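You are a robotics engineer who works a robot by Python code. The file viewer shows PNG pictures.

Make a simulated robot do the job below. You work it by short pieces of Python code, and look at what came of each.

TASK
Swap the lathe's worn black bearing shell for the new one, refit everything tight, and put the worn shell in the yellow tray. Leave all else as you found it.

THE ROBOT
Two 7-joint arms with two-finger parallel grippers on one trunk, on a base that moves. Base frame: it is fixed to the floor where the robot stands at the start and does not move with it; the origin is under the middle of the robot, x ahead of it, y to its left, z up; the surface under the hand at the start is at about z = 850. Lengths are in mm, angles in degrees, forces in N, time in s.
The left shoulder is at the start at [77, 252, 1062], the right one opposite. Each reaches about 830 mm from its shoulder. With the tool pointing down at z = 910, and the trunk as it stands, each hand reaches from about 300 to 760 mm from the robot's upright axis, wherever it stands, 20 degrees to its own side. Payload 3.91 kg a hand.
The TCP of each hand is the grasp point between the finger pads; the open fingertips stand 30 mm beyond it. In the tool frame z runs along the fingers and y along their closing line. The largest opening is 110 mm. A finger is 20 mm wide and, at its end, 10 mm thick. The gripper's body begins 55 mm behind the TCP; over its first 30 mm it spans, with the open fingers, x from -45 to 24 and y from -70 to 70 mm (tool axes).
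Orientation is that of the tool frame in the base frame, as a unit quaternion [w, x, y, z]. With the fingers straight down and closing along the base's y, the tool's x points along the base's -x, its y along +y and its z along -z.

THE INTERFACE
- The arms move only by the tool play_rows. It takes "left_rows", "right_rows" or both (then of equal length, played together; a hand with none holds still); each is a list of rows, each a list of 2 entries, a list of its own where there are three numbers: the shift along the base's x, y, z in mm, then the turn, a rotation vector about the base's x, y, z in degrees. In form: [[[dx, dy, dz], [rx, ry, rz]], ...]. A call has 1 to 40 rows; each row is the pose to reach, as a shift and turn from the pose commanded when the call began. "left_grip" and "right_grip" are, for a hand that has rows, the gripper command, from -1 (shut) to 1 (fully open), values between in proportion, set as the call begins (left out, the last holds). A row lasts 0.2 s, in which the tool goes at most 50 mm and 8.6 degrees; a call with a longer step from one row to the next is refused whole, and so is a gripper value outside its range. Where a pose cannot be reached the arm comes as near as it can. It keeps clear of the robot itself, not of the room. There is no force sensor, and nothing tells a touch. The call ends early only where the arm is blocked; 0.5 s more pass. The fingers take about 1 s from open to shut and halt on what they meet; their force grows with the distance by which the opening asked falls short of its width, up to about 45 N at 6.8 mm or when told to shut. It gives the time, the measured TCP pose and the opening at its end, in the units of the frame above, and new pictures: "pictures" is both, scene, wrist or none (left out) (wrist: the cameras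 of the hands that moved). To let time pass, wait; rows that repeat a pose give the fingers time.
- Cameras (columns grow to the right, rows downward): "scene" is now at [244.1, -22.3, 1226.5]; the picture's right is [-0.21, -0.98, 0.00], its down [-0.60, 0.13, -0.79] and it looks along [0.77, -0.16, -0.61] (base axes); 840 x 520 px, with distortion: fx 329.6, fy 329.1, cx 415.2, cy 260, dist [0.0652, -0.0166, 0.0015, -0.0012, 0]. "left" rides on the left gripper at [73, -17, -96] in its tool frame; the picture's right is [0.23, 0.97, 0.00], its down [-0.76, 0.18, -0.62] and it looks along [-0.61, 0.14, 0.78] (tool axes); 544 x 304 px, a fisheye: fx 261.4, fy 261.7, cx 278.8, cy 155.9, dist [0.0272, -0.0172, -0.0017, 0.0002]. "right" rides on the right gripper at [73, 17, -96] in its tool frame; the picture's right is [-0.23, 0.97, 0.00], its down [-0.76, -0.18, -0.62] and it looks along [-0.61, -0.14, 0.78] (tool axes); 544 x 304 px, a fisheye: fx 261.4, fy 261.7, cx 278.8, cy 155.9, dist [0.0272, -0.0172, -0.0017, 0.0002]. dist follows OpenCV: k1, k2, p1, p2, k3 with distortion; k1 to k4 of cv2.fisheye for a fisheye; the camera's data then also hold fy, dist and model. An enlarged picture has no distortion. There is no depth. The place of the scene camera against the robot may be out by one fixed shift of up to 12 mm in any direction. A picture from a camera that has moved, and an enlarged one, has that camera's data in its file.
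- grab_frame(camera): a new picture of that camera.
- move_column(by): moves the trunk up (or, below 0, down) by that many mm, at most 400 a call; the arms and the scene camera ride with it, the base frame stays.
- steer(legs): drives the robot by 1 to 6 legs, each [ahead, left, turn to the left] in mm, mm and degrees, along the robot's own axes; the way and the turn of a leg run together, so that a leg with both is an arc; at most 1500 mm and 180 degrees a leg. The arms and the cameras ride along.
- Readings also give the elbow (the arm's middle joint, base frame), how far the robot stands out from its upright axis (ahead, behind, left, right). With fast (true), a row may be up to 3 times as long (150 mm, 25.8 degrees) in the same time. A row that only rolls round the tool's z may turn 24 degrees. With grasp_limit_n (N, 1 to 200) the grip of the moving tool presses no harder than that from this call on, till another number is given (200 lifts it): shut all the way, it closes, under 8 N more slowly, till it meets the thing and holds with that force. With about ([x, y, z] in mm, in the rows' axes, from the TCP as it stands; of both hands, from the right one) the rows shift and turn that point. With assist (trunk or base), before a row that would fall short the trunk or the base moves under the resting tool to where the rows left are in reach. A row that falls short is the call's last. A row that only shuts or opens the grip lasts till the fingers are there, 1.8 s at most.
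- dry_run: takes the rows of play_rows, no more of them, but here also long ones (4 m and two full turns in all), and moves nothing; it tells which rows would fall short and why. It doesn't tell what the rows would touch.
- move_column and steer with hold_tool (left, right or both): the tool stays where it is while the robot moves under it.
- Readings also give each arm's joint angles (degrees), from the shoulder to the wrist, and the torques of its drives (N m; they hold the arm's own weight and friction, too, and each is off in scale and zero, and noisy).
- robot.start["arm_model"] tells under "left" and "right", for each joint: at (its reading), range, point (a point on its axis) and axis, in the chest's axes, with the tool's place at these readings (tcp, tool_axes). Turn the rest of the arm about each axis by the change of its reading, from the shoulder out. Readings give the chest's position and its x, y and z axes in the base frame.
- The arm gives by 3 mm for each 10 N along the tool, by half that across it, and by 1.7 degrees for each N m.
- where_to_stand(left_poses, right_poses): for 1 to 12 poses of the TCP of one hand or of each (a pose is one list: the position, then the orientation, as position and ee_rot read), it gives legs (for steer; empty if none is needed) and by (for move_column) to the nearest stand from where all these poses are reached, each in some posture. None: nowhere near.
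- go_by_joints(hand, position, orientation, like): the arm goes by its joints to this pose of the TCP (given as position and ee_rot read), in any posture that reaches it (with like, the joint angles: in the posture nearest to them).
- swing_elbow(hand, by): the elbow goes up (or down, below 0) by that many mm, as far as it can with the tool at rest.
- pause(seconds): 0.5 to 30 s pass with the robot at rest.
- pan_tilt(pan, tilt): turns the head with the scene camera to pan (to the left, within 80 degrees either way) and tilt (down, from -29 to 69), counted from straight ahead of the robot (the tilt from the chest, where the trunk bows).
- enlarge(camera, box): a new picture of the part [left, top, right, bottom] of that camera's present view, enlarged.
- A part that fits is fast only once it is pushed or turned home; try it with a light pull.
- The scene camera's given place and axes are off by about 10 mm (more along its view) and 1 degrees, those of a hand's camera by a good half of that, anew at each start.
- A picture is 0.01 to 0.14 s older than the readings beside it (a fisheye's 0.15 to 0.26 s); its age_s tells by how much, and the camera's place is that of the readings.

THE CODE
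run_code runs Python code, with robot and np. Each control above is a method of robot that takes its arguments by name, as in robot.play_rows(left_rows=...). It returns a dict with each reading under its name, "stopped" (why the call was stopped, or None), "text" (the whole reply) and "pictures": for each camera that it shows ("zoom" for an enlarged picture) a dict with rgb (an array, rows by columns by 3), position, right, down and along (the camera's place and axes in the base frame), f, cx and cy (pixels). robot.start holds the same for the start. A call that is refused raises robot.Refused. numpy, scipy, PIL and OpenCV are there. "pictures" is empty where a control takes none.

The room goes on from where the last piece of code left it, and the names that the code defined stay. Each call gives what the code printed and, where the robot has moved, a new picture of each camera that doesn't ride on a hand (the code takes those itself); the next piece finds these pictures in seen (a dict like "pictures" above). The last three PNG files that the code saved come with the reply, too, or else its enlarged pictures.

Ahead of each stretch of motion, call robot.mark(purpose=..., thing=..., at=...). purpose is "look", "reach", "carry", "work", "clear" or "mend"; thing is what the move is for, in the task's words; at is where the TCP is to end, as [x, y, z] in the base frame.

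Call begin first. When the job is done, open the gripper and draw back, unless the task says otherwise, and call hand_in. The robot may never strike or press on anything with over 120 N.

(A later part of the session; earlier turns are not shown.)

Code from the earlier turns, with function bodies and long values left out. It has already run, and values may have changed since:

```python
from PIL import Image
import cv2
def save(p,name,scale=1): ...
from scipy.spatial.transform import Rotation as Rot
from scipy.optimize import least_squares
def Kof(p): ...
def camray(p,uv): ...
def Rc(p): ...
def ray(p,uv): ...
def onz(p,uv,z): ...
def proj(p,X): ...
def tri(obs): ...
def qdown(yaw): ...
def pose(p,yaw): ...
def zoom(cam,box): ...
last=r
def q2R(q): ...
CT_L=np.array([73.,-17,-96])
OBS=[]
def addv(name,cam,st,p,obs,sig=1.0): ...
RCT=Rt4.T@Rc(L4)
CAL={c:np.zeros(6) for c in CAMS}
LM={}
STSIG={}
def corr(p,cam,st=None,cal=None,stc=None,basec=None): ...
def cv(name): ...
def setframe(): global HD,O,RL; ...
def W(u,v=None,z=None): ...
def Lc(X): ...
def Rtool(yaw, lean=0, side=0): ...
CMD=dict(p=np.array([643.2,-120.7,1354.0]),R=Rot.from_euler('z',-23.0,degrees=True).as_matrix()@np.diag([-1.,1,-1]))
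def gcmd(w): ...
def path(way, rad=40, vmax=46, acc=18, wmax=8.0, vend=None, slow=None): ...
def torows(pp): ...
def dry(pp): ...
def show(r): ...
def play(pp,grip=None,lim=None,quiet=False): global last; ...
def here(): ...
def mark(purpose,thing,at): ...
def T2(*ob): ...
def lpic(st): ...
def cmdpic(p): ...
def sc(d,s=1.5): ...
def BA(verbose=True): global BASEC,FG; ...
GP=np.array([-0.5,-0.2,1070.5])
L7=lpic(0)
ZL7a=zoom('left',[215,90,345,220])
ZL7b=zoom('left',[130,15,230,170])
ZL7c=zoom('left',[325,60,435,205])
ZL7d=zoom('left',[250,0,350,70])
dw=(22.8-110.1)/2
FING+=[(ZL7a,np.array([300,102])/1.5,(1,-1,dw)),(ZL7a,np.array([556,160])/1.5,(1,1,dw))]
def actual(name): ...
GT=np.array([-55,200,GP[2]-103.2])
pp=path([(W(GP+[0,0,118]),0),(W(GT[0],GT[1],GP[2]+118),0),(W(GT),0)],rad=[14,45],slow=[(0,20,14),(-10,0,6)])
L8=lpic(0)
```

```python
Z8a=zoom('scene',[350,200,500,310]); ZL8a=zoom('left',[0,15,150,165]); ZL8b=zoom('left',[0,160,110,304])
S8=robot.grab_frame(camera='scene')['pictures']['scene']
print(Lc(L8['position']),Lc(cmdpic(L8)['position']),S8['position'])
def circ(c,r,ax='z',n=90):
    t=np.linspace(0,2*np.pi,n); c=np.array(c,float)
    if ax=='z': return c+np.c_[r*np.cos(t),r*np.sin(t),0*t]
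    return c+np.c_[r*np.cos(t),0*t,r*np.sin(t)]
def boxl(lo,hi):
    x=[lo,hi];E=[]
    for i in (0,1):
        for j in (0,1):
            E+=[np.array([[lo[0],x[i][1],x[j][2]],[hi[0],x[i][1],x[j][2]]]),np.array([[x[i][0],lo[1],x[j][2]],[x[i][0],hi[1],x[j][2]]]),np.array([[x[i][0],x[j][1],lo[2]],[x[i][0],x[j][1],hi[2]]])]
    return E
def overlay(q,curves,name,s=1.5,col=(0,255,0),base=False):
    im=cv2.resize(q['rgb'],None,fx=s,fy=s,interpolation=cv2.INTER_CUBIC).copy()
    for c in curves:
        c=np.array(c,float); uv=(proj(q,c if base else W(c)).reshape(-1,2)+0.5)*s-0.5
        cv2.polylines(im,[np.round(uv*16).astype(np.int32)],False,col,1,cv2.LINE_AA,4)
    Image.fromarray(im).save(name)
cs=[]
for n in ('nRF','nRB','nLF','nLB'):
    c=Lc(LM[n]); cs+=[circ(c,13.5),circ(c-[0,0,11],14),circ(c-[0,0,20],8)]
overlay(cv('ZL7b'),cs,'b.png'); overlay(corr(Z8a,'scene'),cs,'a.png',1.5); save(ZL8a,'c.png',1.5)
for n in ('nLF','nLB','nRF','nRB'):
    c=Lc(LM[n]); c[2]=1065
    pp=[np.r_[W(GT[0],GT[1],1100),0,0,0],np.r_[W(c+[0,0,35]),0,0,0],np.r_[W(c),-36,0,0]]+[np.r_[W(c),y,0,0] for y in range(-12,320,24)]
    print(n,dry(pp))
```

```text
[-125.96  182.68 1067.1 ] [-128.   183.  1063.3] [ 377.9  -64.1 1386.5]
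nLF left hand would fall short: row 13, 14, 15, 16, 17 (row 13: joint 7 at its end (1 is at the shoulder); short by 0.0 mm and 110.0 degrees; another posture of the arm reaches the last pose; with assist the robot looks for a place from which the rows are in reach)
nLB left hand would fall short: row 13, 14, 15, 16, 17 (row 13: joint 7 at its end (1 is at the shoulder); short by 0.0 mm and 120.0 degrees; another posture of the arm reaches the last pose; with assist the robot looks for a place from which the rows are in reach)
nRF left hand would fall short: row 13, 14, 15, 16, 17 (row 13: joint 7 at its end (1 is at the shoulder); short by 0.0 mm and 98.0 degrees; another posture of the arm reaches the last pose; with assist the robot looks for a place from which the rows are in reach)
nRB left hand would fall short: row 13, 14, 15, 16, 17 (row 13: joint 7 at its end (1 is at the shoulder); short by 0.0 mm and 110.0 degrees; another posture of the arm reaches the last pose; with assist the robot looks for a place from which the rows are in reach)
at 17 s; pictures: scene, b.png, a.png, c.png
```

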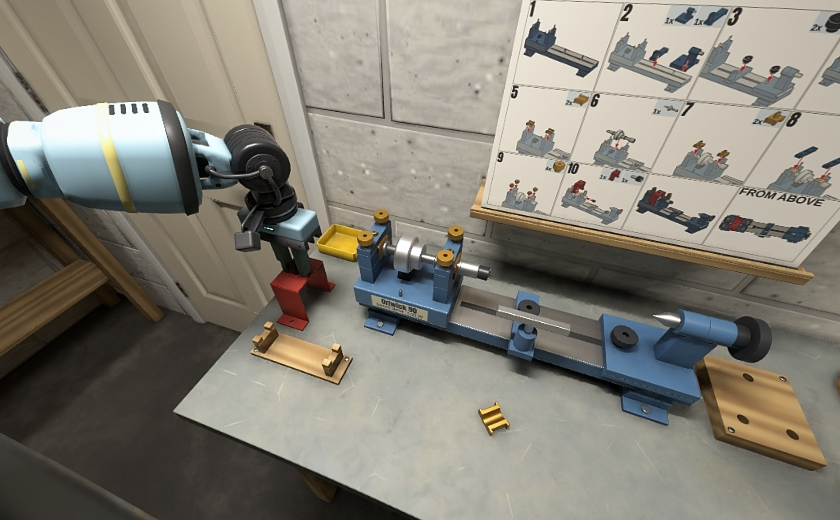

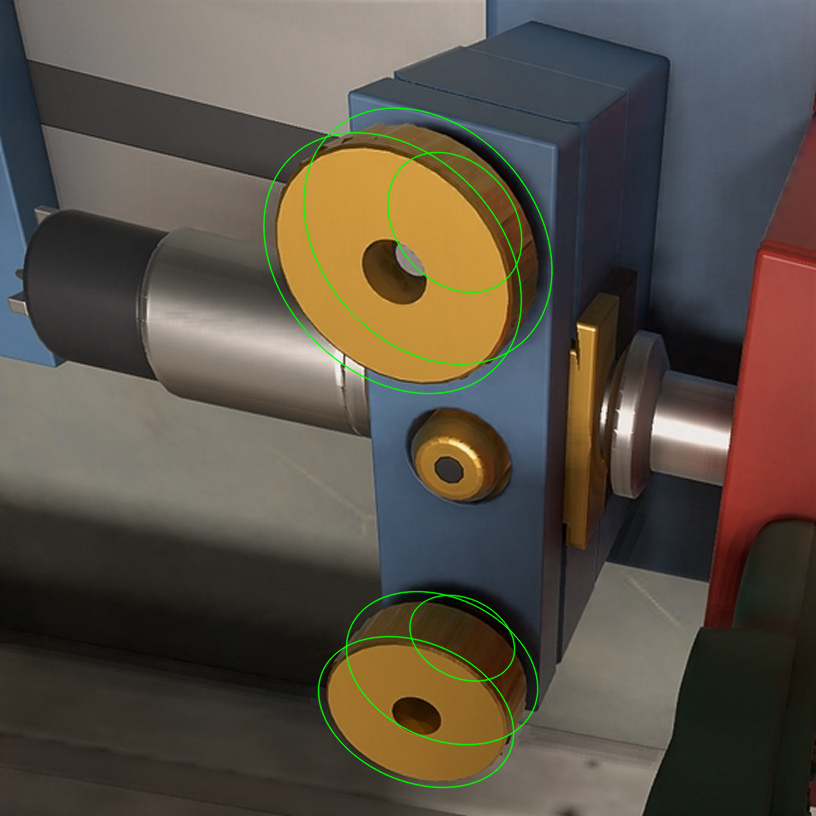

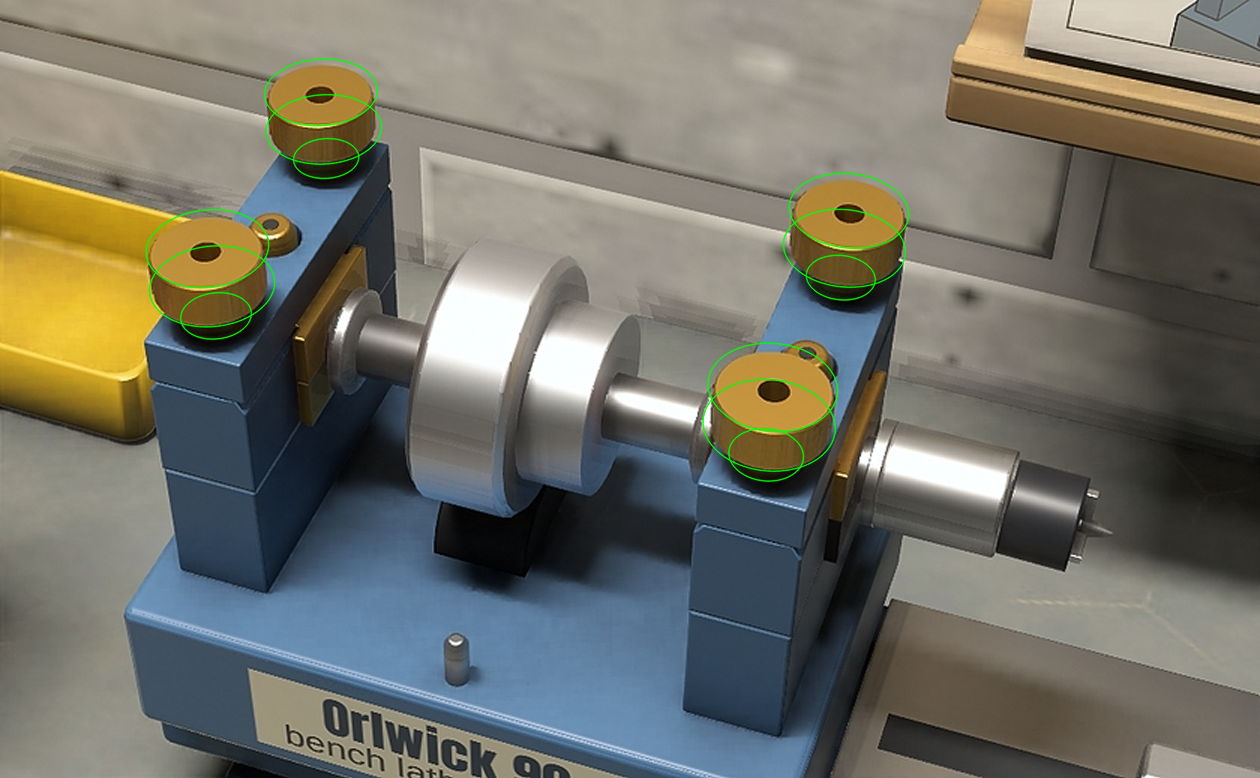

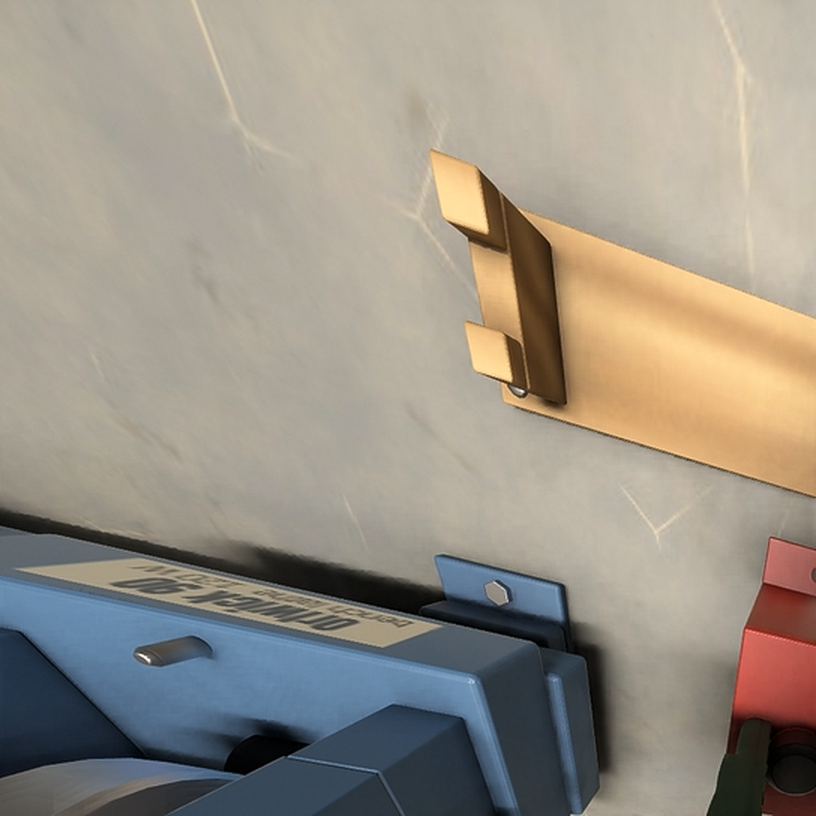

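```python
def torows(pp):
    rows=[];prev=np.zeros(3)
    for x in pp:
        rv=np.degrees(Rot.from_matrix(Rtool(*x[3:])@CMD['R'].T).as_rotvec()); n=np.linalg.norm(rv)
        if n>1e-6:
            rv=min([rv*(n+360*k)/n for k in (-1,0,1)],key=lambda c:np.linalg.norm(c-prev))
        prev=rv
        rows.append([[round(float(a),3) for a in x[:3]-CMD['p']],[round(float(a),3) for a in rv]])
    return rows
for n in ('nLF','nLB','nRF','nRB'):
    c=Lc(LM[n]); c[2]=1065
    pp=[np.r_[W(GT[0],GT[1],1100),0,0,0],np.r_[W(c+[0,0,35]),0,0,0],np.r_[W(c),-36,0,0]]+[np.r_[W(c),y,0,0] for y in range(-12,320,24)]
    print(n,dry(pp))
addv('ZL8a','left','l8',ZL8a,sc(dict(bL=[497.5,593],pinF=[141,657],Y2=[658,533],Y3=[417,217])),1.0)
addv('Z8a','scene','s8',Z8a,sc(dict(nLF=[205.5,251.5],nLB=[320,94.5],nRF=[773,391],nRB=[849,213],oL=[271,224.5],oR=[808,353.5],pinF=[456,638],tip=[1113,533])),1.0)
BA(); print(actual('ZL8a'))
```

```text
nLF every row is in reach
nLB every row is in reach
nRF every row is in reach
nRB every row is in reach
cost 59.7184936449723 220
scene [ 4.8   7.14  4.12 -0.12 -0.45 -1.08] +- [1.17 1.35 1.12 0.13 0.13 0.09]
left [ 0.55 -0.87 -9.62 -0.06 -0.34 -0.47] +- [0.32 0.66 0.89 0.13 0.11 0.09]
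right [-3.18  4.08  5.66 -1.17  0.33  0.68] +- [1.69 1.73 1.62 0.2  0.17 0.14]
base [-1.32 -0.4   0.04] fg [ 9.9  56.17 29.86]
l0 [ 0.04 -0.44  0.31 -0.18 -0.02 -0.02]
l3 [ 0.08  0.17  0.36 -0.03 -0.04  0.03]
l4 [ 0.21 -0.61 -0.88  0.07  0.05 -0.01]
l6 [-0.45  0.2   1.66  0.03 -0.04  0.04]
l7 [-0.05 -0.06 -0.92  0.   -0.   -0.02]
l8 [ 0.11  0.26 -0.05  0.02  0.01  0.  ]
r0 [-0.12  0.13  0.24  0.02 -0.01  0.01]
r4 [ 0.12 -0.33 -0.25 -0.02 -0.01 -0.01]
s1 [-0.1   0.05 -0.02  0.01  0.01  0.01]
s3 [ 0.08  0.07 -0.09  0.03  0.03 -0.  ]
s4 [-1.5   0.42  0.21  0.03  0.01  0.01]
s5 [ 0.67  0.12 -0.14 -0.04 -0.03 -0.01]
s8 [ 0.52 -0.02 -0.08 -0.02 -0.03  0.01]
Z4b {'Y1': [0.2, -1.8], 'Y3': [2.2, -0.4]}
ZL4a {'oL': [-0.0, 2.4]}
L0 {'tk': [-0.5, 1.9]}
f0 [0.7 0.9]
f1 [-0.8 -2.9]
f2 [1.1 0.3]
f3 [-0.5 -0.1]
f4 [0.3 0.3]
f5 [-1. -1.]
f6 [0.  1.6]
f7 [-0.2  0.6]
f8 [ 0.9 -0.5]
Y1 [-10.95 173.42 848.21] +- [1.04 0.84 1.54]
Y2 [-103.07  116.44  848.19] +- [0.83 0.69 1.55]
Y3 [-176.51   34.69  848.27] +- [0.78 0.67 1.53]
bL [-59.4   39.11 860.42] +- [0.8  0.62 1.51]
bR [ -59.36 -402.68  860.45] +- [1.06 1.27 1.53]
bs [ -57.99 -499.83  876.53] +- [1.25 2.25 2.55]
gBL [  41.18   27.03 1039.1 ] +- [0.94 0.51 1.43]
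gBR [  41.52  -28.63 1038.64] +- [0.85 0.55 1.41]
nLB [  31.49   64.43 1046.27] +- [0.8  0.51 1.25]
nLF [ -30.85   64.31 1046.27] +- [0.61 0.47 1.23]
nRB [  31.32  -66.14 1046.35] +- [0.66 0.55 1.24]
nRF [ -31.01  -66.01 1046.24] +- [0.57 0.49 1.22]
oL [   0.76   64.65 1029.44] +- [0.72 0.5  1.32]
oR [   0.18  -66.19 1030.18] +- [0.62 0.53 1.27]
pinF [-50.83  -1.04 963.4 ] +- [0.63 0.51 1.28]
rk [   0.39 -206.59  947.66] +- [1.28 1.01 2.1 ]
scR [-141.01   65.    855.85] +- [0.99 0.71 1.84]
tip [   0.59 -139.74  998.47] +- [0.88 0.66 1.4 ]
tk [   0.33 -347.74  945.15] +- [1.01 1.15 1.59]
tt [   0.21 -359.58  998.51] +- [0.94 1.14 1.41]
(array([-52.85, 200.11, 971.16]), array([ 0.16, -0.05, -0.1 ]))
at 17 s; pictures: scene
```

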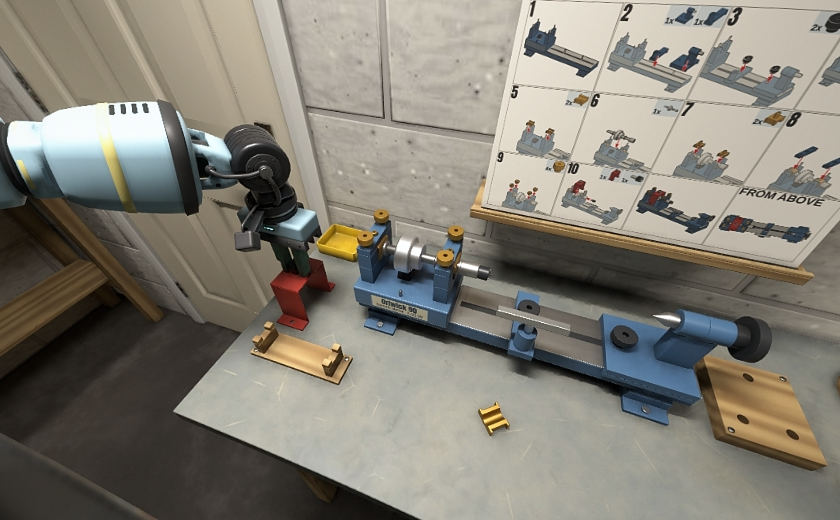

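```python
OFF=np.array([1.8,-0.1,0.0])   # actual minus commanded
NUT={n:Lc(LM[n]) for n in ('nLF','nLB','nRF','nRB')}
def npose(n,dz=0):
    c=NUT[n]-OFF; return np.array([c[0],c[1],1065.0+dz])
tgt=npose('nLF')
mark('clear','the red guard',W(GT+[0,0,40]))
r=play([here()],grip=42,quiet=True)
mark('reach','the left front nut',W(tgt))
pp=path([(W(GT[0],GT[1]-10,1115),-10),(W(tgt[0],tgt[1],1115),-34),(W(tgt),-34)],rad=[60,25],slow=[(-20,0,14)])
r=play(pp)
L9=lpic(0); save(L9,'a.png',2)
ZL9=zoom('left',[215,70,345,200]);save(ZL9,'b.png',1.5)
```

```text
t19.8 stop: None | cmd [ -32.65   64.41 1065.  ] [-34.   0.   0.] | err [0.51 0.38 0.  ] [-0.05 -0.46 -0.01] | w 41.8 
    q [ 121.1   45.  -103.5   98.3  -80.7   85.1 -160.8] tq [11.64 -0.03  7.56 -2.99 -0.06 -0.39  0.07]
at 20 s; pictures: scene, a.png, b.png
```

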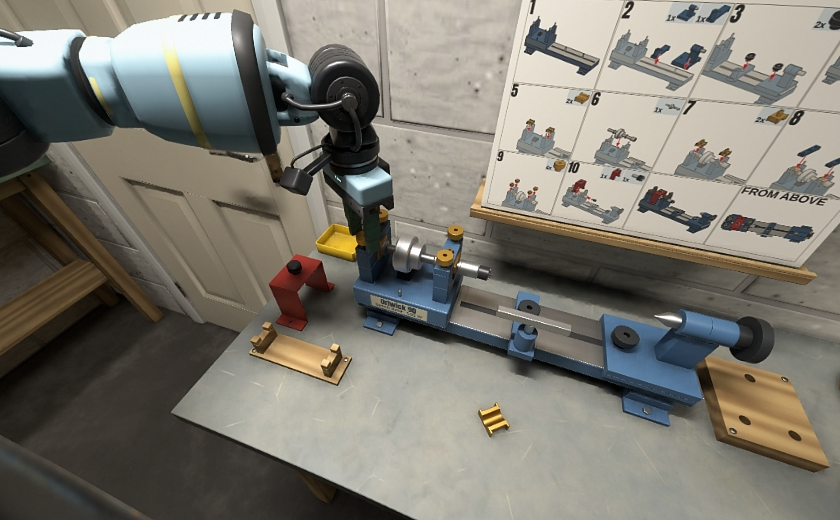

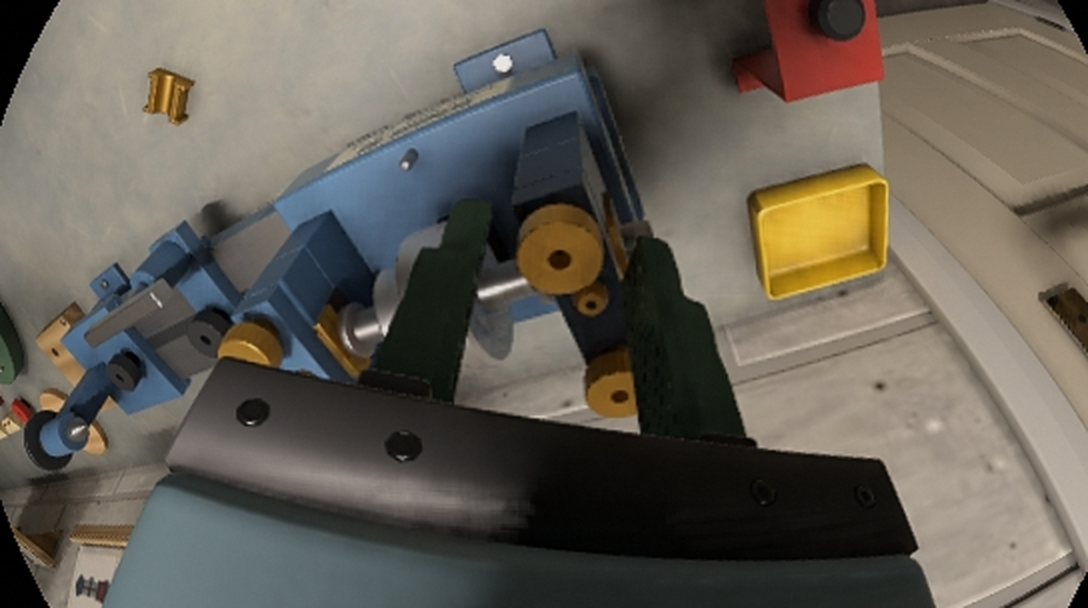

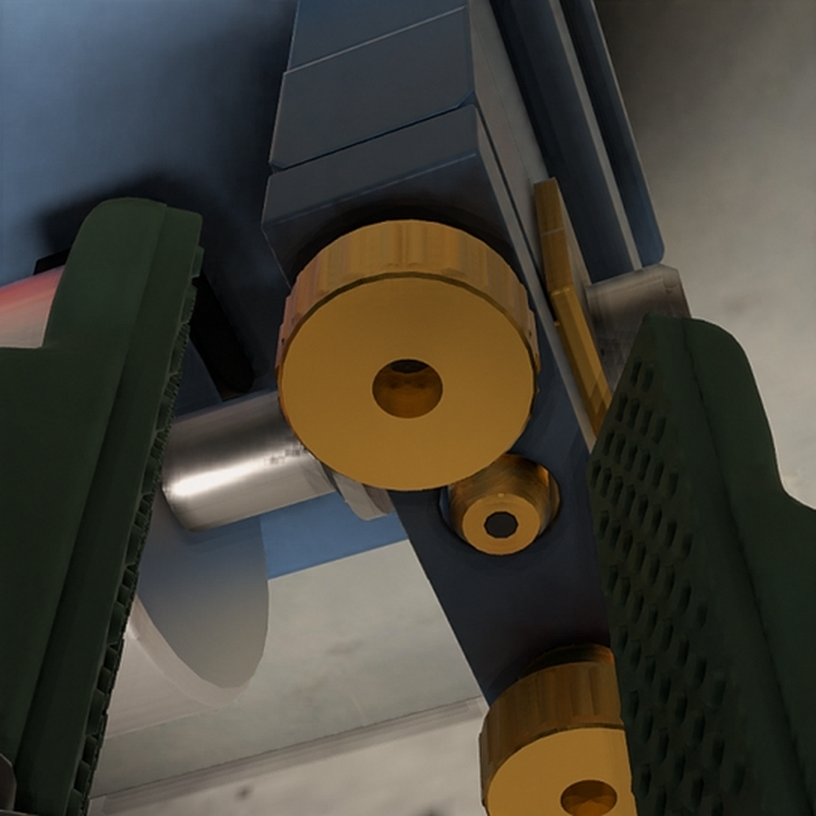

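```python
from scipy.ndimage import map_coordinates, gaussian_filter
def tc(p): return corr(cmdpic(p),'left')
def edge_search(img,uv,nrm,d):
    s=np.arange(-d-2,d+2.01,0.5)
    X=uv[:,0,None]+nrm[:,0,None]*s; Y=uv[:,1,None]+nrm[:,1,None]*s
    pr=np.stack([map_coordinates(img[...,c],[Y,X],order=1,mode='nearest') for c in range(3)],-1)
    g=np.linalg.norm(pr[:,4:]-pr[:,:-4],axis=-1); ss=s[2:-2]
    gw=g*np.exp(-0.5*(ss/(d*0.9))**2)
    i=np.clip(gw.argmax(1),1,len(ss)-2); r=np.arange(len(uv))
    a,b,c=g[r,i-1],g[r,i],g[r,i+1]; den=a-2*b+c
    off=np.where(den<-1e-6,0.5*(a-c)/np.where(den<-1e-6,den,1),0).clip(-1,1)*0.5
    ins=(uv[:,0]>3)&(uv[:,1]>3)&(uv[:,0]<img.shape[1]-4)&(uv[:,1]<img.shape[0]-4)
    return ss[i]+off,b*ins
def fit_curves(qs,model,x0,wins=(14,8,4,2.5),prior=None,gmin=6,fs=0.6):
    # model(x) -> list of polylines (lathe frame); qs: list of cameras with pictures
    x=np.array(x0,float); imgs=[gaussian_filter(q['rgb'].astype(float),(0.7,0.7,0)) for q in qs]
    def pts(x,q):
        U=[];N=[]
        for c in model(x):
            uv=proj(q,W(c)).reshape(-1,2); t=np.gradient(uv,axis=0); t/=np.linalg.norm(t,axis=1,keepdims=True)+1e-9
            U.append(uv);N.append(np.c_[t[:,1],-t[:,0]])
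        return np.vstack(U),np.vstack(N)
    for d in wins:
        T=[]
        for q,img in zip(qs,imgs):
            uv,n=pts(x,q); o,g=edge_search(img,uv,n,d); T.append((uv+n*o[:,None],n,g>gmin))
        def res(x):
            out=[((pts(x,q)[0]-t)*n).sum(1)[m] for q,(t,n,m) in zip(qs,T)]
            if prior is not None: out.append((x-np.array(x0))/np.array(prior))
            return np.concatenate(out)
        s=least_squares(res,x,loss='cauchy',f_scale=max(fs,d/6)); x=s.x
    return x,(round(float(np.median(np.abs(s.fun))),2),round(float(np.mean(np.abs(s.fun)<1)),2),len(s.fun))
def nut_top(q,c0,wins=(14,8,4,2.5),R=12.3,rh=3.3):
    return fit_curves([q],lambda x:[circ(x,R,n=100),circ(x,rh,n=30)],c0,wins)
# radii from the fitted views
for v,n in (('ZL7b','nRF'),('ZL7b','nRB'),('ZL7c','nLF'),('ZL6a','nRF')):
    z=NUT[n][2]
    print(v,n,fit_curves([cv(v)],lambda x:[circ([x[0],x[1],z],x[2],n=100),circ([x[0],x[1],z],x[3],n=30)],list(NUT[n][:2])+[12.3,3.3],(4,3,2)))
q=tc(ZL9); x,e=nut_top(q,NUT['nLF']-OFF); print(x,e,x-Lc(CMD['p']))
overlay(q,[circ(x,12.3),circ(x,3.3)],'a.png')
```

```text
ZL7b nRF (array([-30.98, -66.05,  12.11,   3.39]), (0.08, 0.96, 130))
ZL7b nRB (array([ 31.39, -66.21,  12.2 ,   3.38]), (0.12, 0.92, 130))
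ZL7c nLF (array([-30.84,  64.24,  12.16,   3.38]), (0.22, 0.87, 130))
ZL6a nRF (array([-30.93, -66.05,  12.11,   3.39]), (0.09, 1.0, 130))
[ -31.21   64.09 1039.87] (0.32, 0.88, 130) [  1.44  -0.31 -25.13]
at 20 s; pictures: a.png
```

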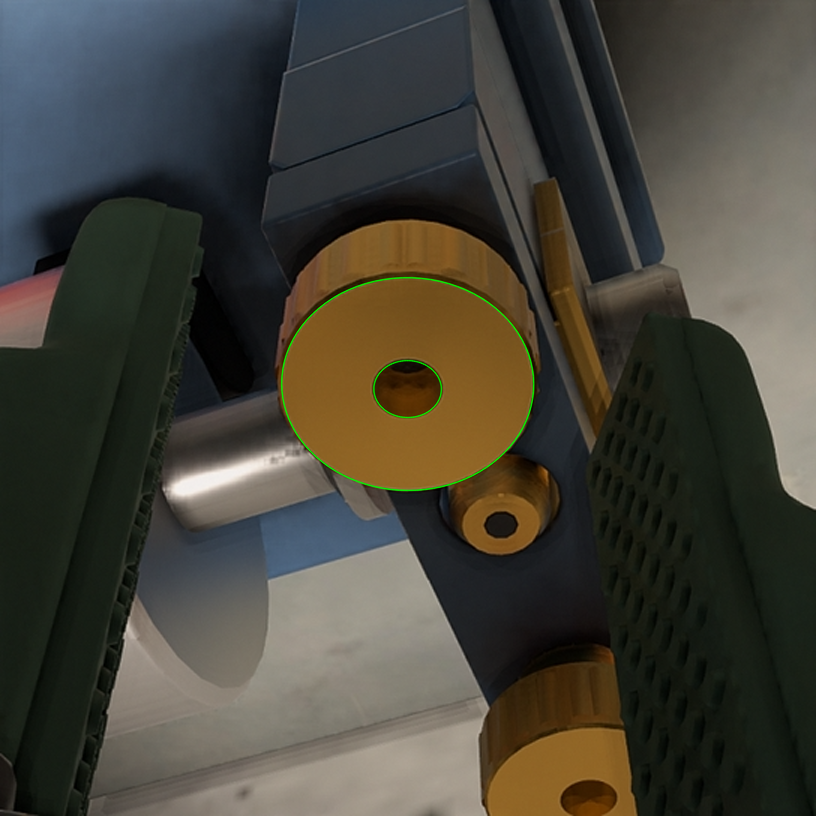

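```python
def nut_top(q,c0,wins=(14,8,4,2.5),R=12.12,rh=3.39):
    return fit_curves([q],lambda x:[circ(x,R,n=100),circ(x,rh,n=30)],c0,wins)
x,e=nut_top(q,x,(4,3,2)); print(x,e,x-Lc(CMD['p']))
ZL9b=zoom('left',[30,10,290,210]); save(ZL9b,'a.png',2)
print(Lc(L9['position']),Lc(cmdpic(L9)['position']),last['chest position'],last['chest axes'])
for k_,uv in (('oL',[500.5,524.5]),('nLB',[588,798]),('nLF',[408,388.5])): print(k_,proj(corr(ZL9,'left'),LM[k_])*1.5,uv)
for v,n in (('ZL7b','nRF'),('ZL7b','nRB'),('ZL7c','nLF'),('ZL6a','nRF'),('ZL6a','nRB'),('ZL6b','nLF')): print(v,n,nut_top(cv(v),NUT[n],(4,3,2)))
```

```text
[ -32.28   64.51 1041.62] (0.15, 0.92, 130) [  0.37   0.1  -23.38]
[-102.08   90.3  1159.9 ] [-102.68   91.13 1161.  ] [234.7, -41.5, 1224.6] [[0.8818, -0.3741, -0.2871], [0.3906, 0.9206, 0.0001], [0.2643, -0.1122, 0.9579]]
oL [514.65 547.43] [500.5, 524.5]
nLB [601.17 829.37] [588, 798]
nLF [415.03 416.75] [408, 388.5]
ZL7b nRF (array([ -30.94,  -66.09, 1046.11]), (0.09, 0.96, 130))
ZL7b nRB (array([  30.68,  -65.9 , 1047.17]), (0.11, 0.92, 130))
ZL7c nLF (array([ -30.97,   64.03, 1046.61]), (0.24, 0.86, 130))
ZL6a nRF (array([ -30.9 ,  -66.08, 1046.12]), (0.09, 1.0, 130))
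ZL6a nRB (array([  31.05,  -66.05, 1046.99]), (0.11, 1.0, 130))
ZL6b nLF (array([ -31.03,   63.86, 1047.57]), (0.35, 0.95, 130))
at 20 s; pictures: a.png
```

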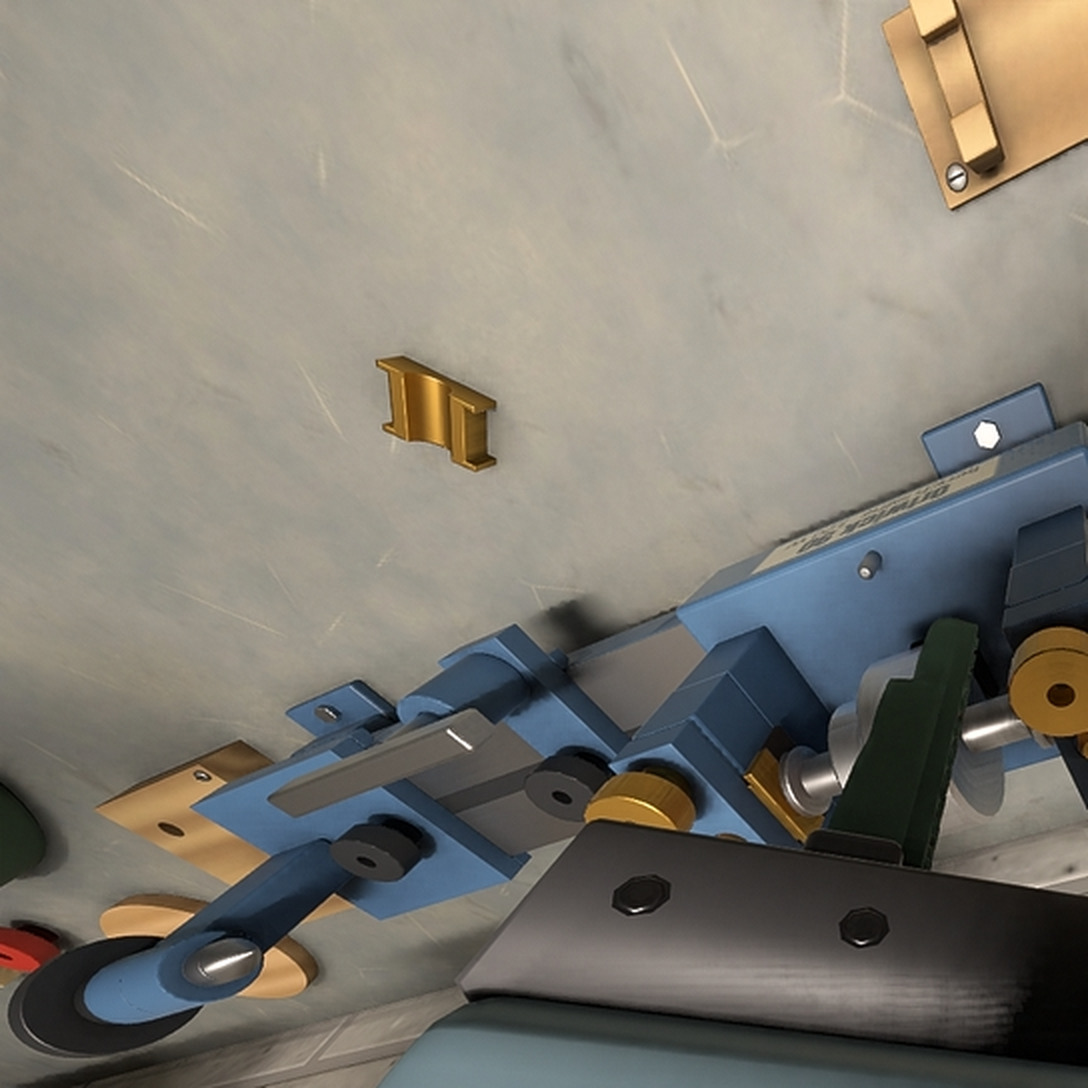

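```python
ZL9n=zoom('left',[215,70,345,200]); q=tc(ZL9n); x,e=nut_top(q,NUT['nLF']-OFF); print(x,e,x-Lc(CMD['p']),ZL9n['age_s'],ZL9['age_s'],Lc(ZL9n['position']))
rr=robot.grab_frame(camera='left'); print(rr['text'], rr.keys())
```

```text
[ -32.27   64.51 1041.61] (0.16, 0.92, 130) [  0.38   0.1  -23.39] 0.229 0.229 [-102.08   90.3  1159.9 ]
taken dict_keys(['stopped', 'text', 'taken', 'pictures'])
at 20 s; pictures: 100_zoom.png
```

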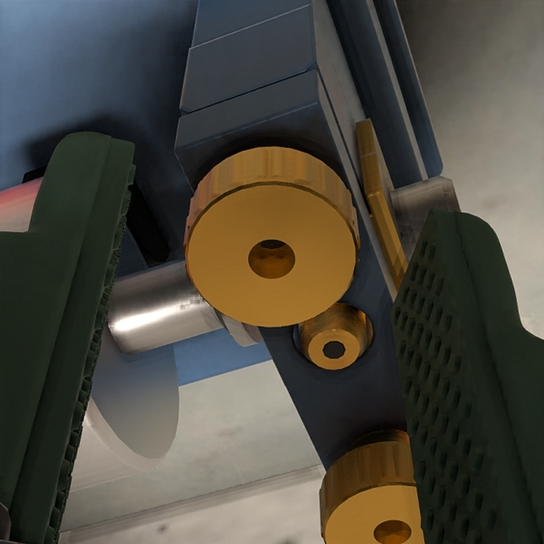

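```python
STSIG['l6']=[.7,.7,3,.1,.1,.1]
mark('work','the left front nut',CMD['p'])
r=play([here()],grip=0)
NB=[215,70,345,200]
def nutlook(name='a.png',dz=-19):
    z=zoom('left',NB); q=tc(z); x,e=nut_top(q,Lc(CMD['p'])+[0,0,dz],wins=(30,20,12,8,4,2.5))
    d=x-Lc(CMD['p']); print('nut at',x,'rel',d,'tool',CMD['R'].T@RL@d,e)
    if name: overlay(q,[circ(x,12.12),circ(x,3.39)],name)
    return x,z
x,ZL10=nutlook()
ZL10b=zoom('left',[30,10,290,210]); save(ZL10b,'b.png',2)
```

```text
t20.3 stop: None | cmd [ -32.65   64.41 1065.  ] [-34.   0.   0.] | err [0.83 0.94 0.1 ] [-0.23  0.02  0.15] | w 23.3 
    q [ 121.    45.  -103.4   97.9  -80.4   85.3 -161.1] tq [11.64 -0.81  7.72 -3.47  0.37 -0.39 -0.09]
nut at [ -32.71   64.22 1046.71] rel [ -0.06  -0.18 -18.29] tool [-0.06 -0.18 18.29] (0.2, 0.84, 130)
at 20 s; pictures: scene, a.png, b.png
```

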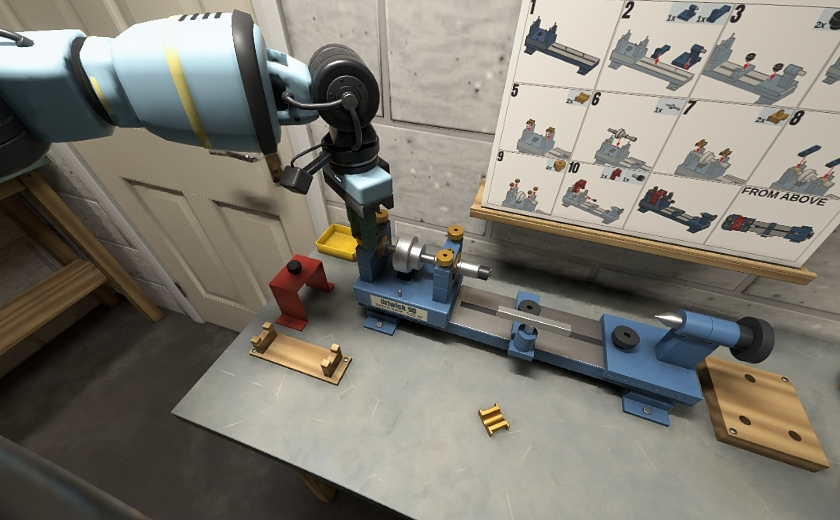

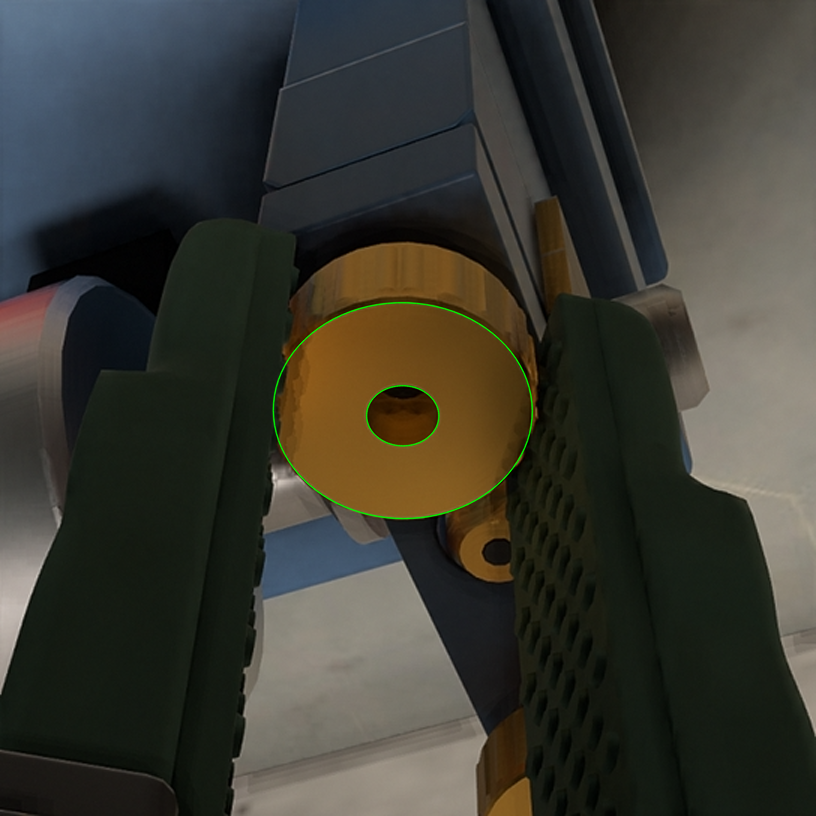

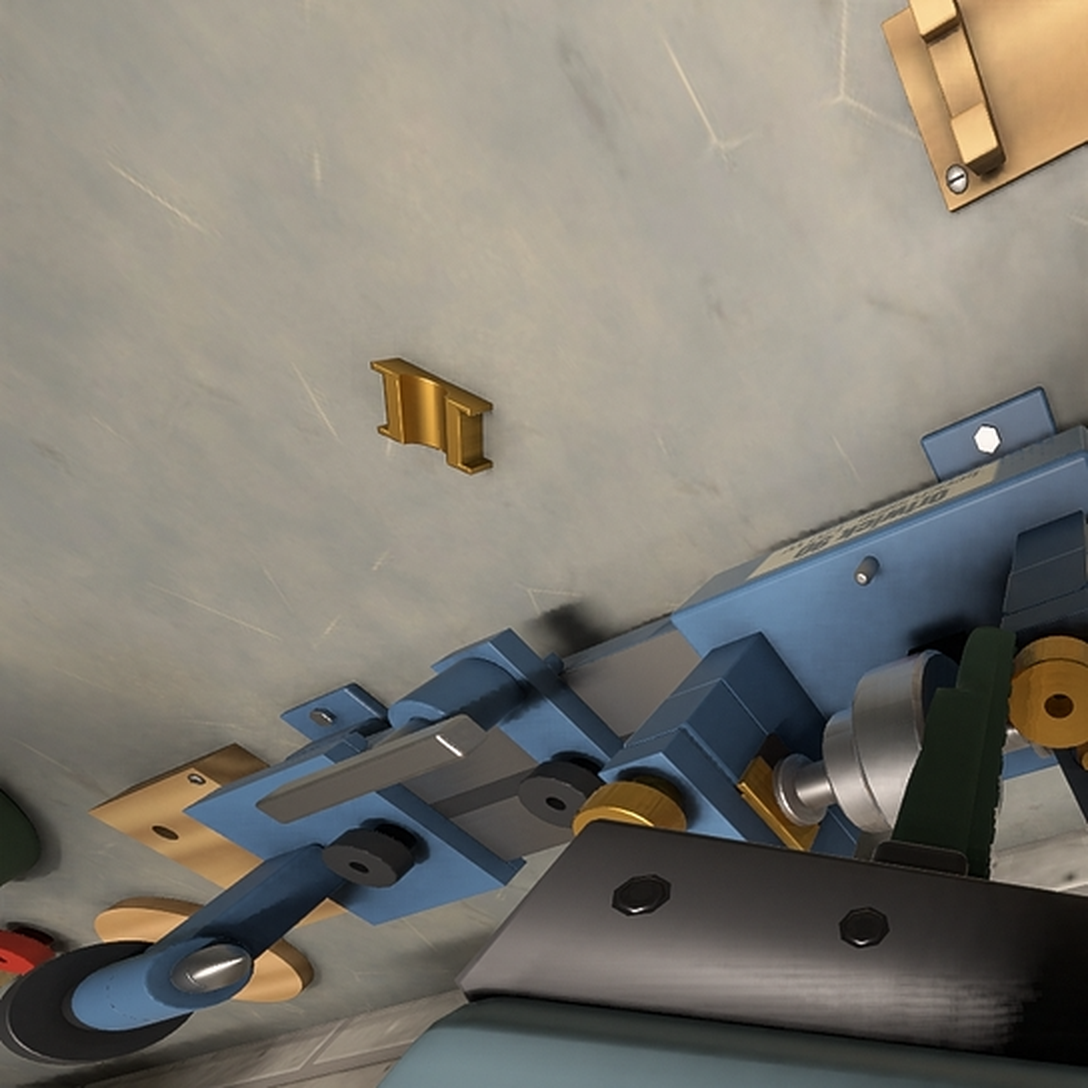

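```python
def roll(y1,dz=0,wmax=23.5,p0=None,y0=None,ein=(8,16),eout=(14,5)):
    p0=CMD['p'] if p0 is None else p0; y0=CMD['a'][0] if y0 is None else y0
    T=abs(y1-y0); e=sum(ein)+sum(eout); n=max(1,int(np.ceil((T-e)/wmax)))
    st=list(ein)+[(T-e)/n]*n+list(eout); s=np.cumsum(st)/T
    return [np.r_[p0+[0,0,dz*f],y0+(y1-y0)*f,0,0] for f in s]
pp=roll(290,2.5,eout=(14,4,0.5))
try: r=play(pp)
except robot.Refused as e: print('refused',e)
x,ZL11=nutlook()
Z11=zoom('scene',[335,190,435,290]); save(Z11,'b.png')
L11=lpic(0); save(L11,'c.png',2)
```

```text
t23.9 stop: None | cmd [ -32.65   64.41 1067.5 ] [290.   0.   0.] | err [-0.1   1.11 -2.1 ] [-0.05 -0.1   0.07] | w 22.4 
    q [ 135.    39.7 -125.4   97.6  -69.4   72.4  159.3] tq [12.47 -3.11  7.99 -4.22  0.85 -0.15  0.08]
nut at [ -32.86   64.45 1049.63] rel [ -0.21   0.05 -17.87] tool [ 0.11 -0.18 17.87] (0.35, 0.82, 119)
at 24 s; pictures: scene, a.png, b.png, c.png
```

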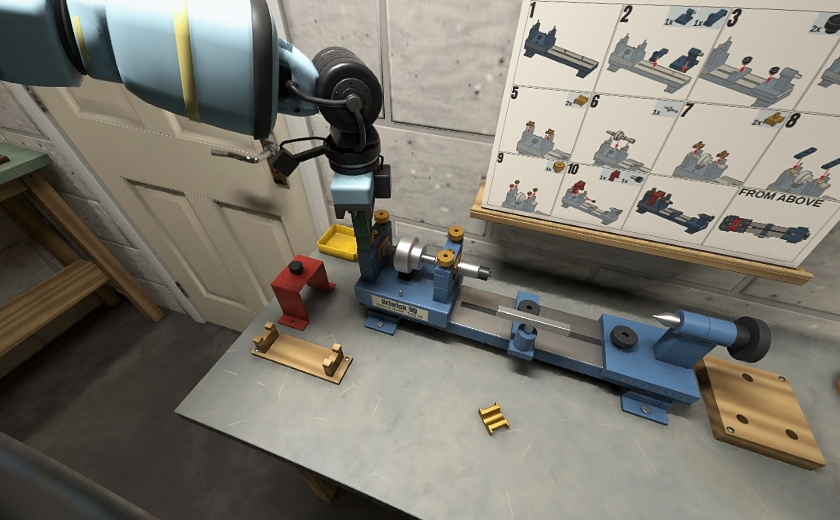

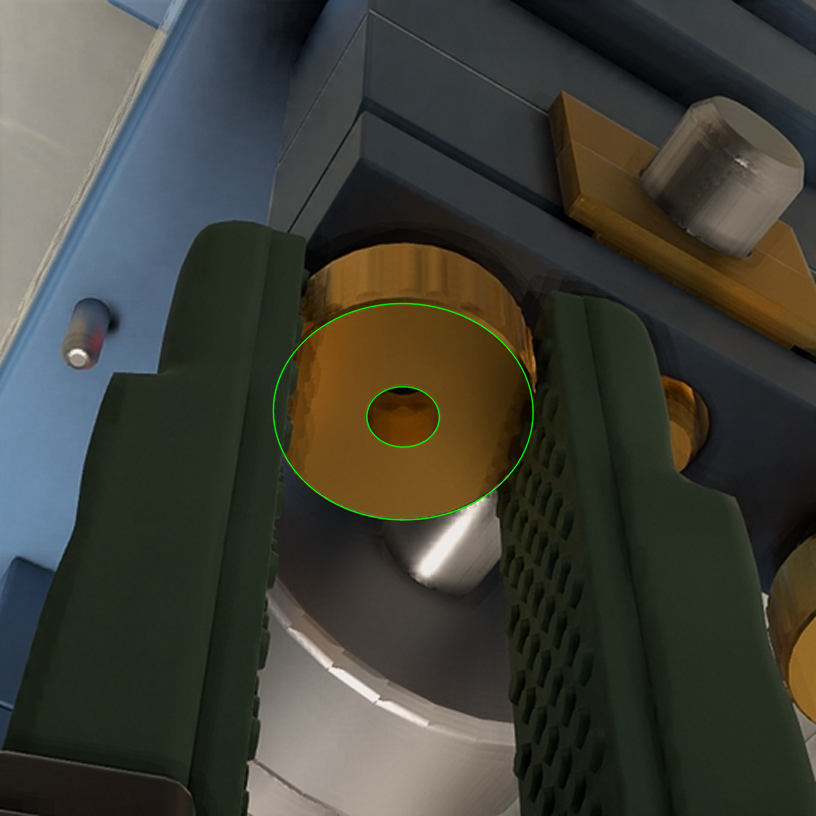

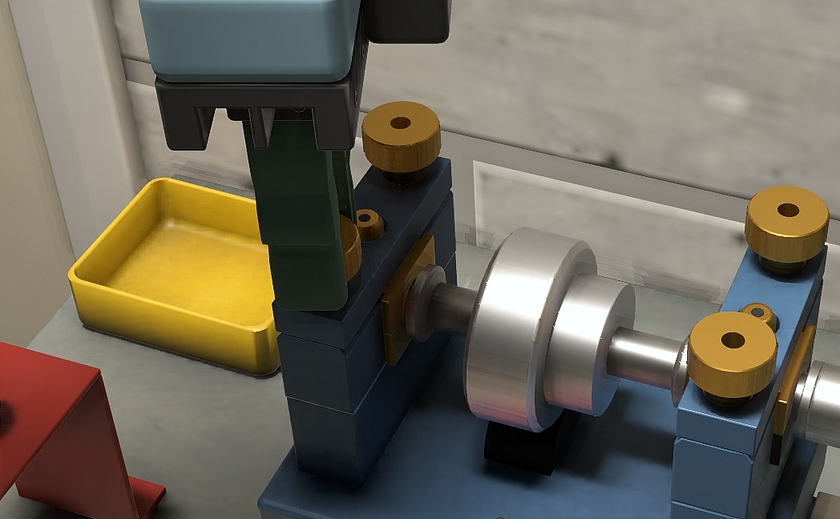

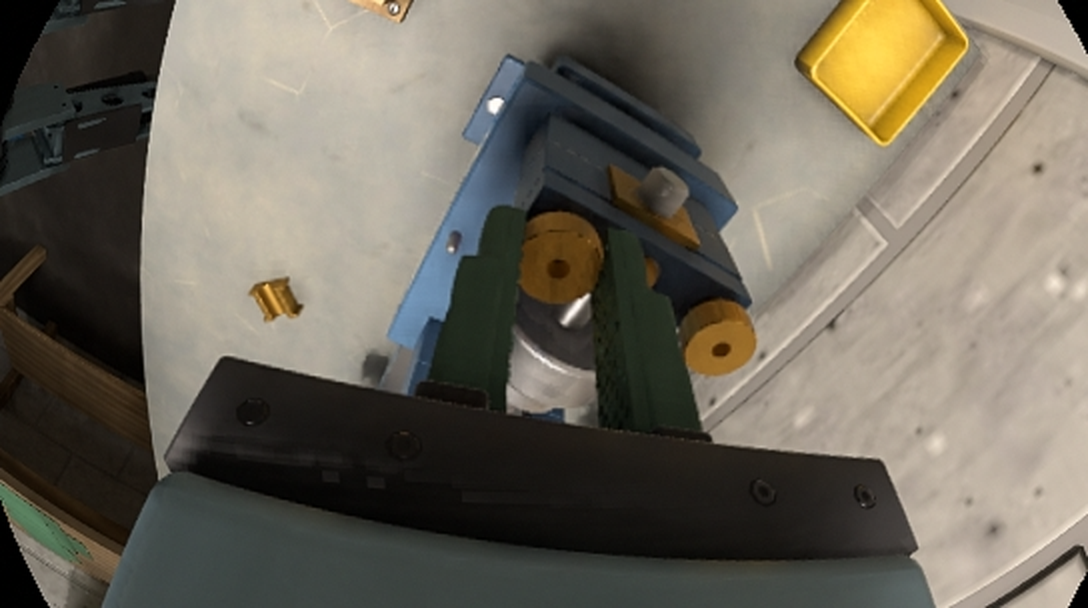

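```python
ZL11b=zoom('left',[315,130,405,220]); q=tc(ZL11b)
xb,e=nut_top(q,NUT['nLB']-OFF+[0,0,2],wins=(30,20,12,8,4,2.5)); print(xb,e,'front minus back',x-xb)
overlay(q,[circ(xb,12.12),circ(xb,3.39)],'a.png',1)
ZL11c=zoom('left',[100,0,400,200]); save(ZL11c,'b.png',2)
print(Lc(L11['position']),Lc(cmdpic(L11)['position']))
ZL11d=zoom('left',[255,110,305,160]); save(ZL11d,'c.png',1)
```

```text
[  29.6    66.99 1047.67] (0.21, 0.86, 130) front minus back [-62.46  -2.54   1.96]
[ -71.28  128.04 1162.  ] [ -73.59  127.19 1163.5 ]
at 24 s; pictures: a.png, b.png, c.png
```

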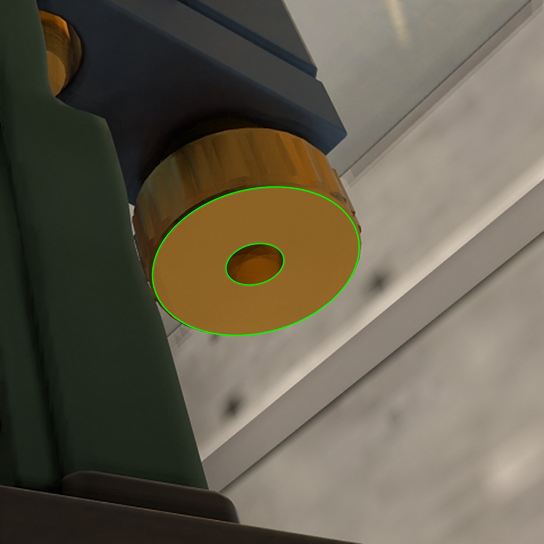

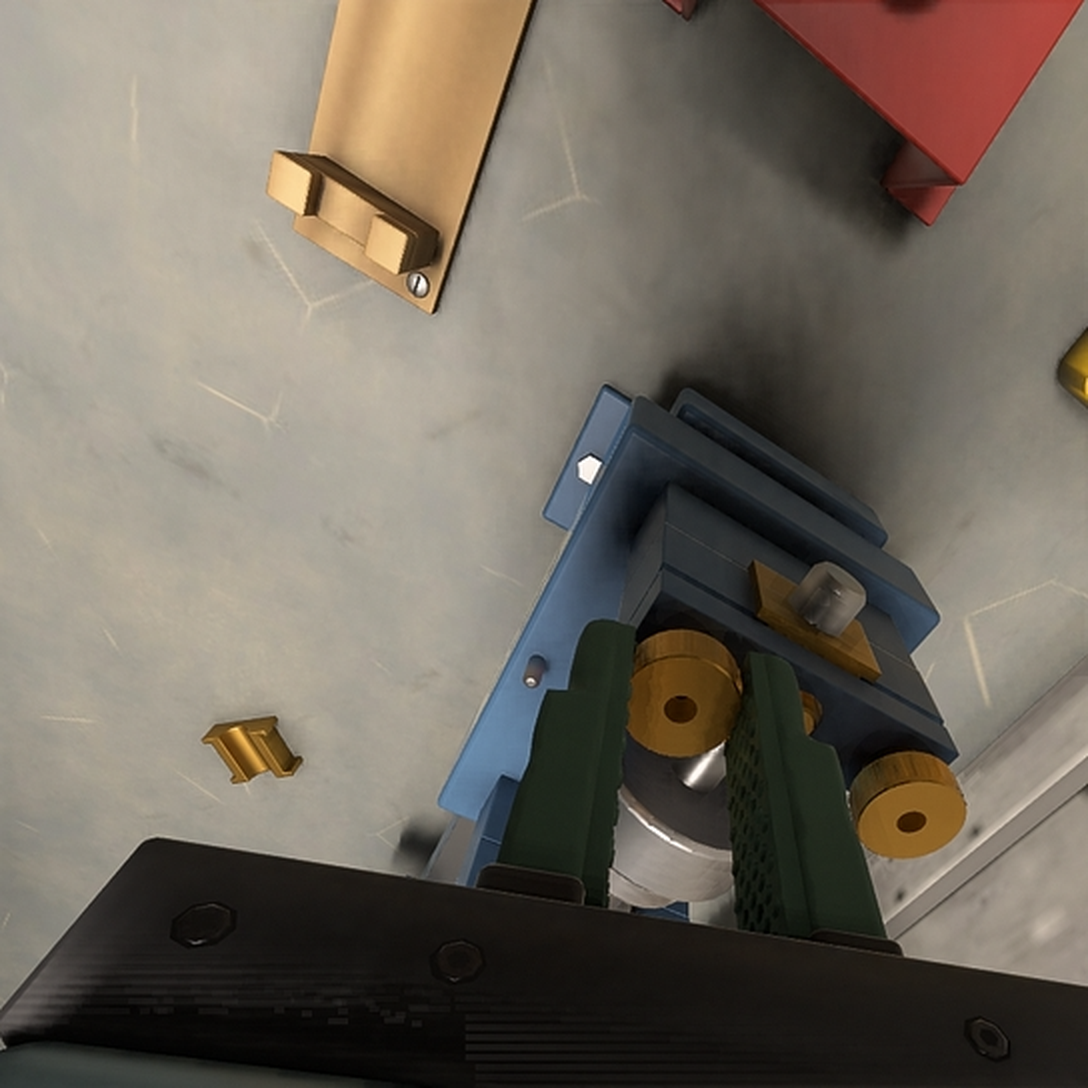

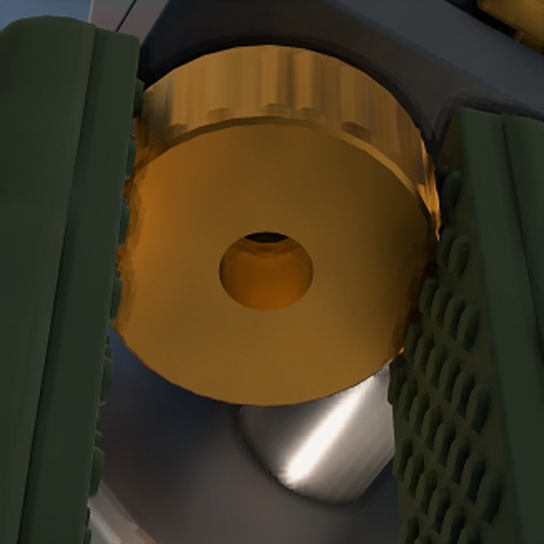

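```python
def pnp(items,prior=(3,3,3,1,1,4)):
    # items: list of (pic, 3D base point, uv); returns function that corrects pictures of this moment
    p0=tc(items[0][0])['position']
    def ap(p,x):
        q=tc(p); R=Rot.from_rotvec(np.radians(x[3:])).as_matrix(); M=R@Rc(q)
        q.update(position=CMD['p']+R@(q['position']-CMD['p'])+RL@x[:3],right=M[:,0],down=M[:,1],along=M[:,2]); return q
    def res(x): return np.concatenate([proj(ap(p,x),X)-uv for p,X,uv in items]+[x/np.array(prior)])
    s=least_squares(res,np.zeros(6),loss='soft_l1'); print('pnp',s.x,np.round(s.fun[:-6],1))
    return lambda p:ap(p,s.x)
h=lambda a,s:(np.array(a)+0.5)/s-0.5
it=[(ZL11c,LM['bL'],h([589.5,468],2)),(ZL11c,LM['pinF'],h([530,680],2)),(ZL11c,LM['scR'],h([418,285],2)),(ZL11c,LM['Y2'],h([579,198],2)),(ZL11c,LM['Y3'],h([311,305],2)),(ZL11b,LM['nLB'],proj(tc(ZL11b),W(xb))),(ZL11,LM['pinF'],h([78,356],1.5))]
f=pnp(it)
uv=proj(tc(ZL11),W(x)); q=f(ZL11)
for z in (1046.3,1047,1048,1049): print(Lc(onz(q,uv,z)))
print(NUT['nLF'])
```

```text
pnp [ 0.34  0.81 -0.81 -0.16 -0.82 -2.4 ] [ 0.4  0.9  0.4  1.6  1.8 -1.4  0.8 -1.3 -0.6 -0.1 -0.2 -0.5 -0.2  1.9]
[ -31.37   63.84 1046.3 ]
[ -31.62   64.25 1047.  ]
[ -31.97   64.83 1048.  ]
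[ -32.33   65.42 1049.  ]
[ -30.85   64.31 1046.27]
at 24 s; pictures: none, as the robot has not moved
```

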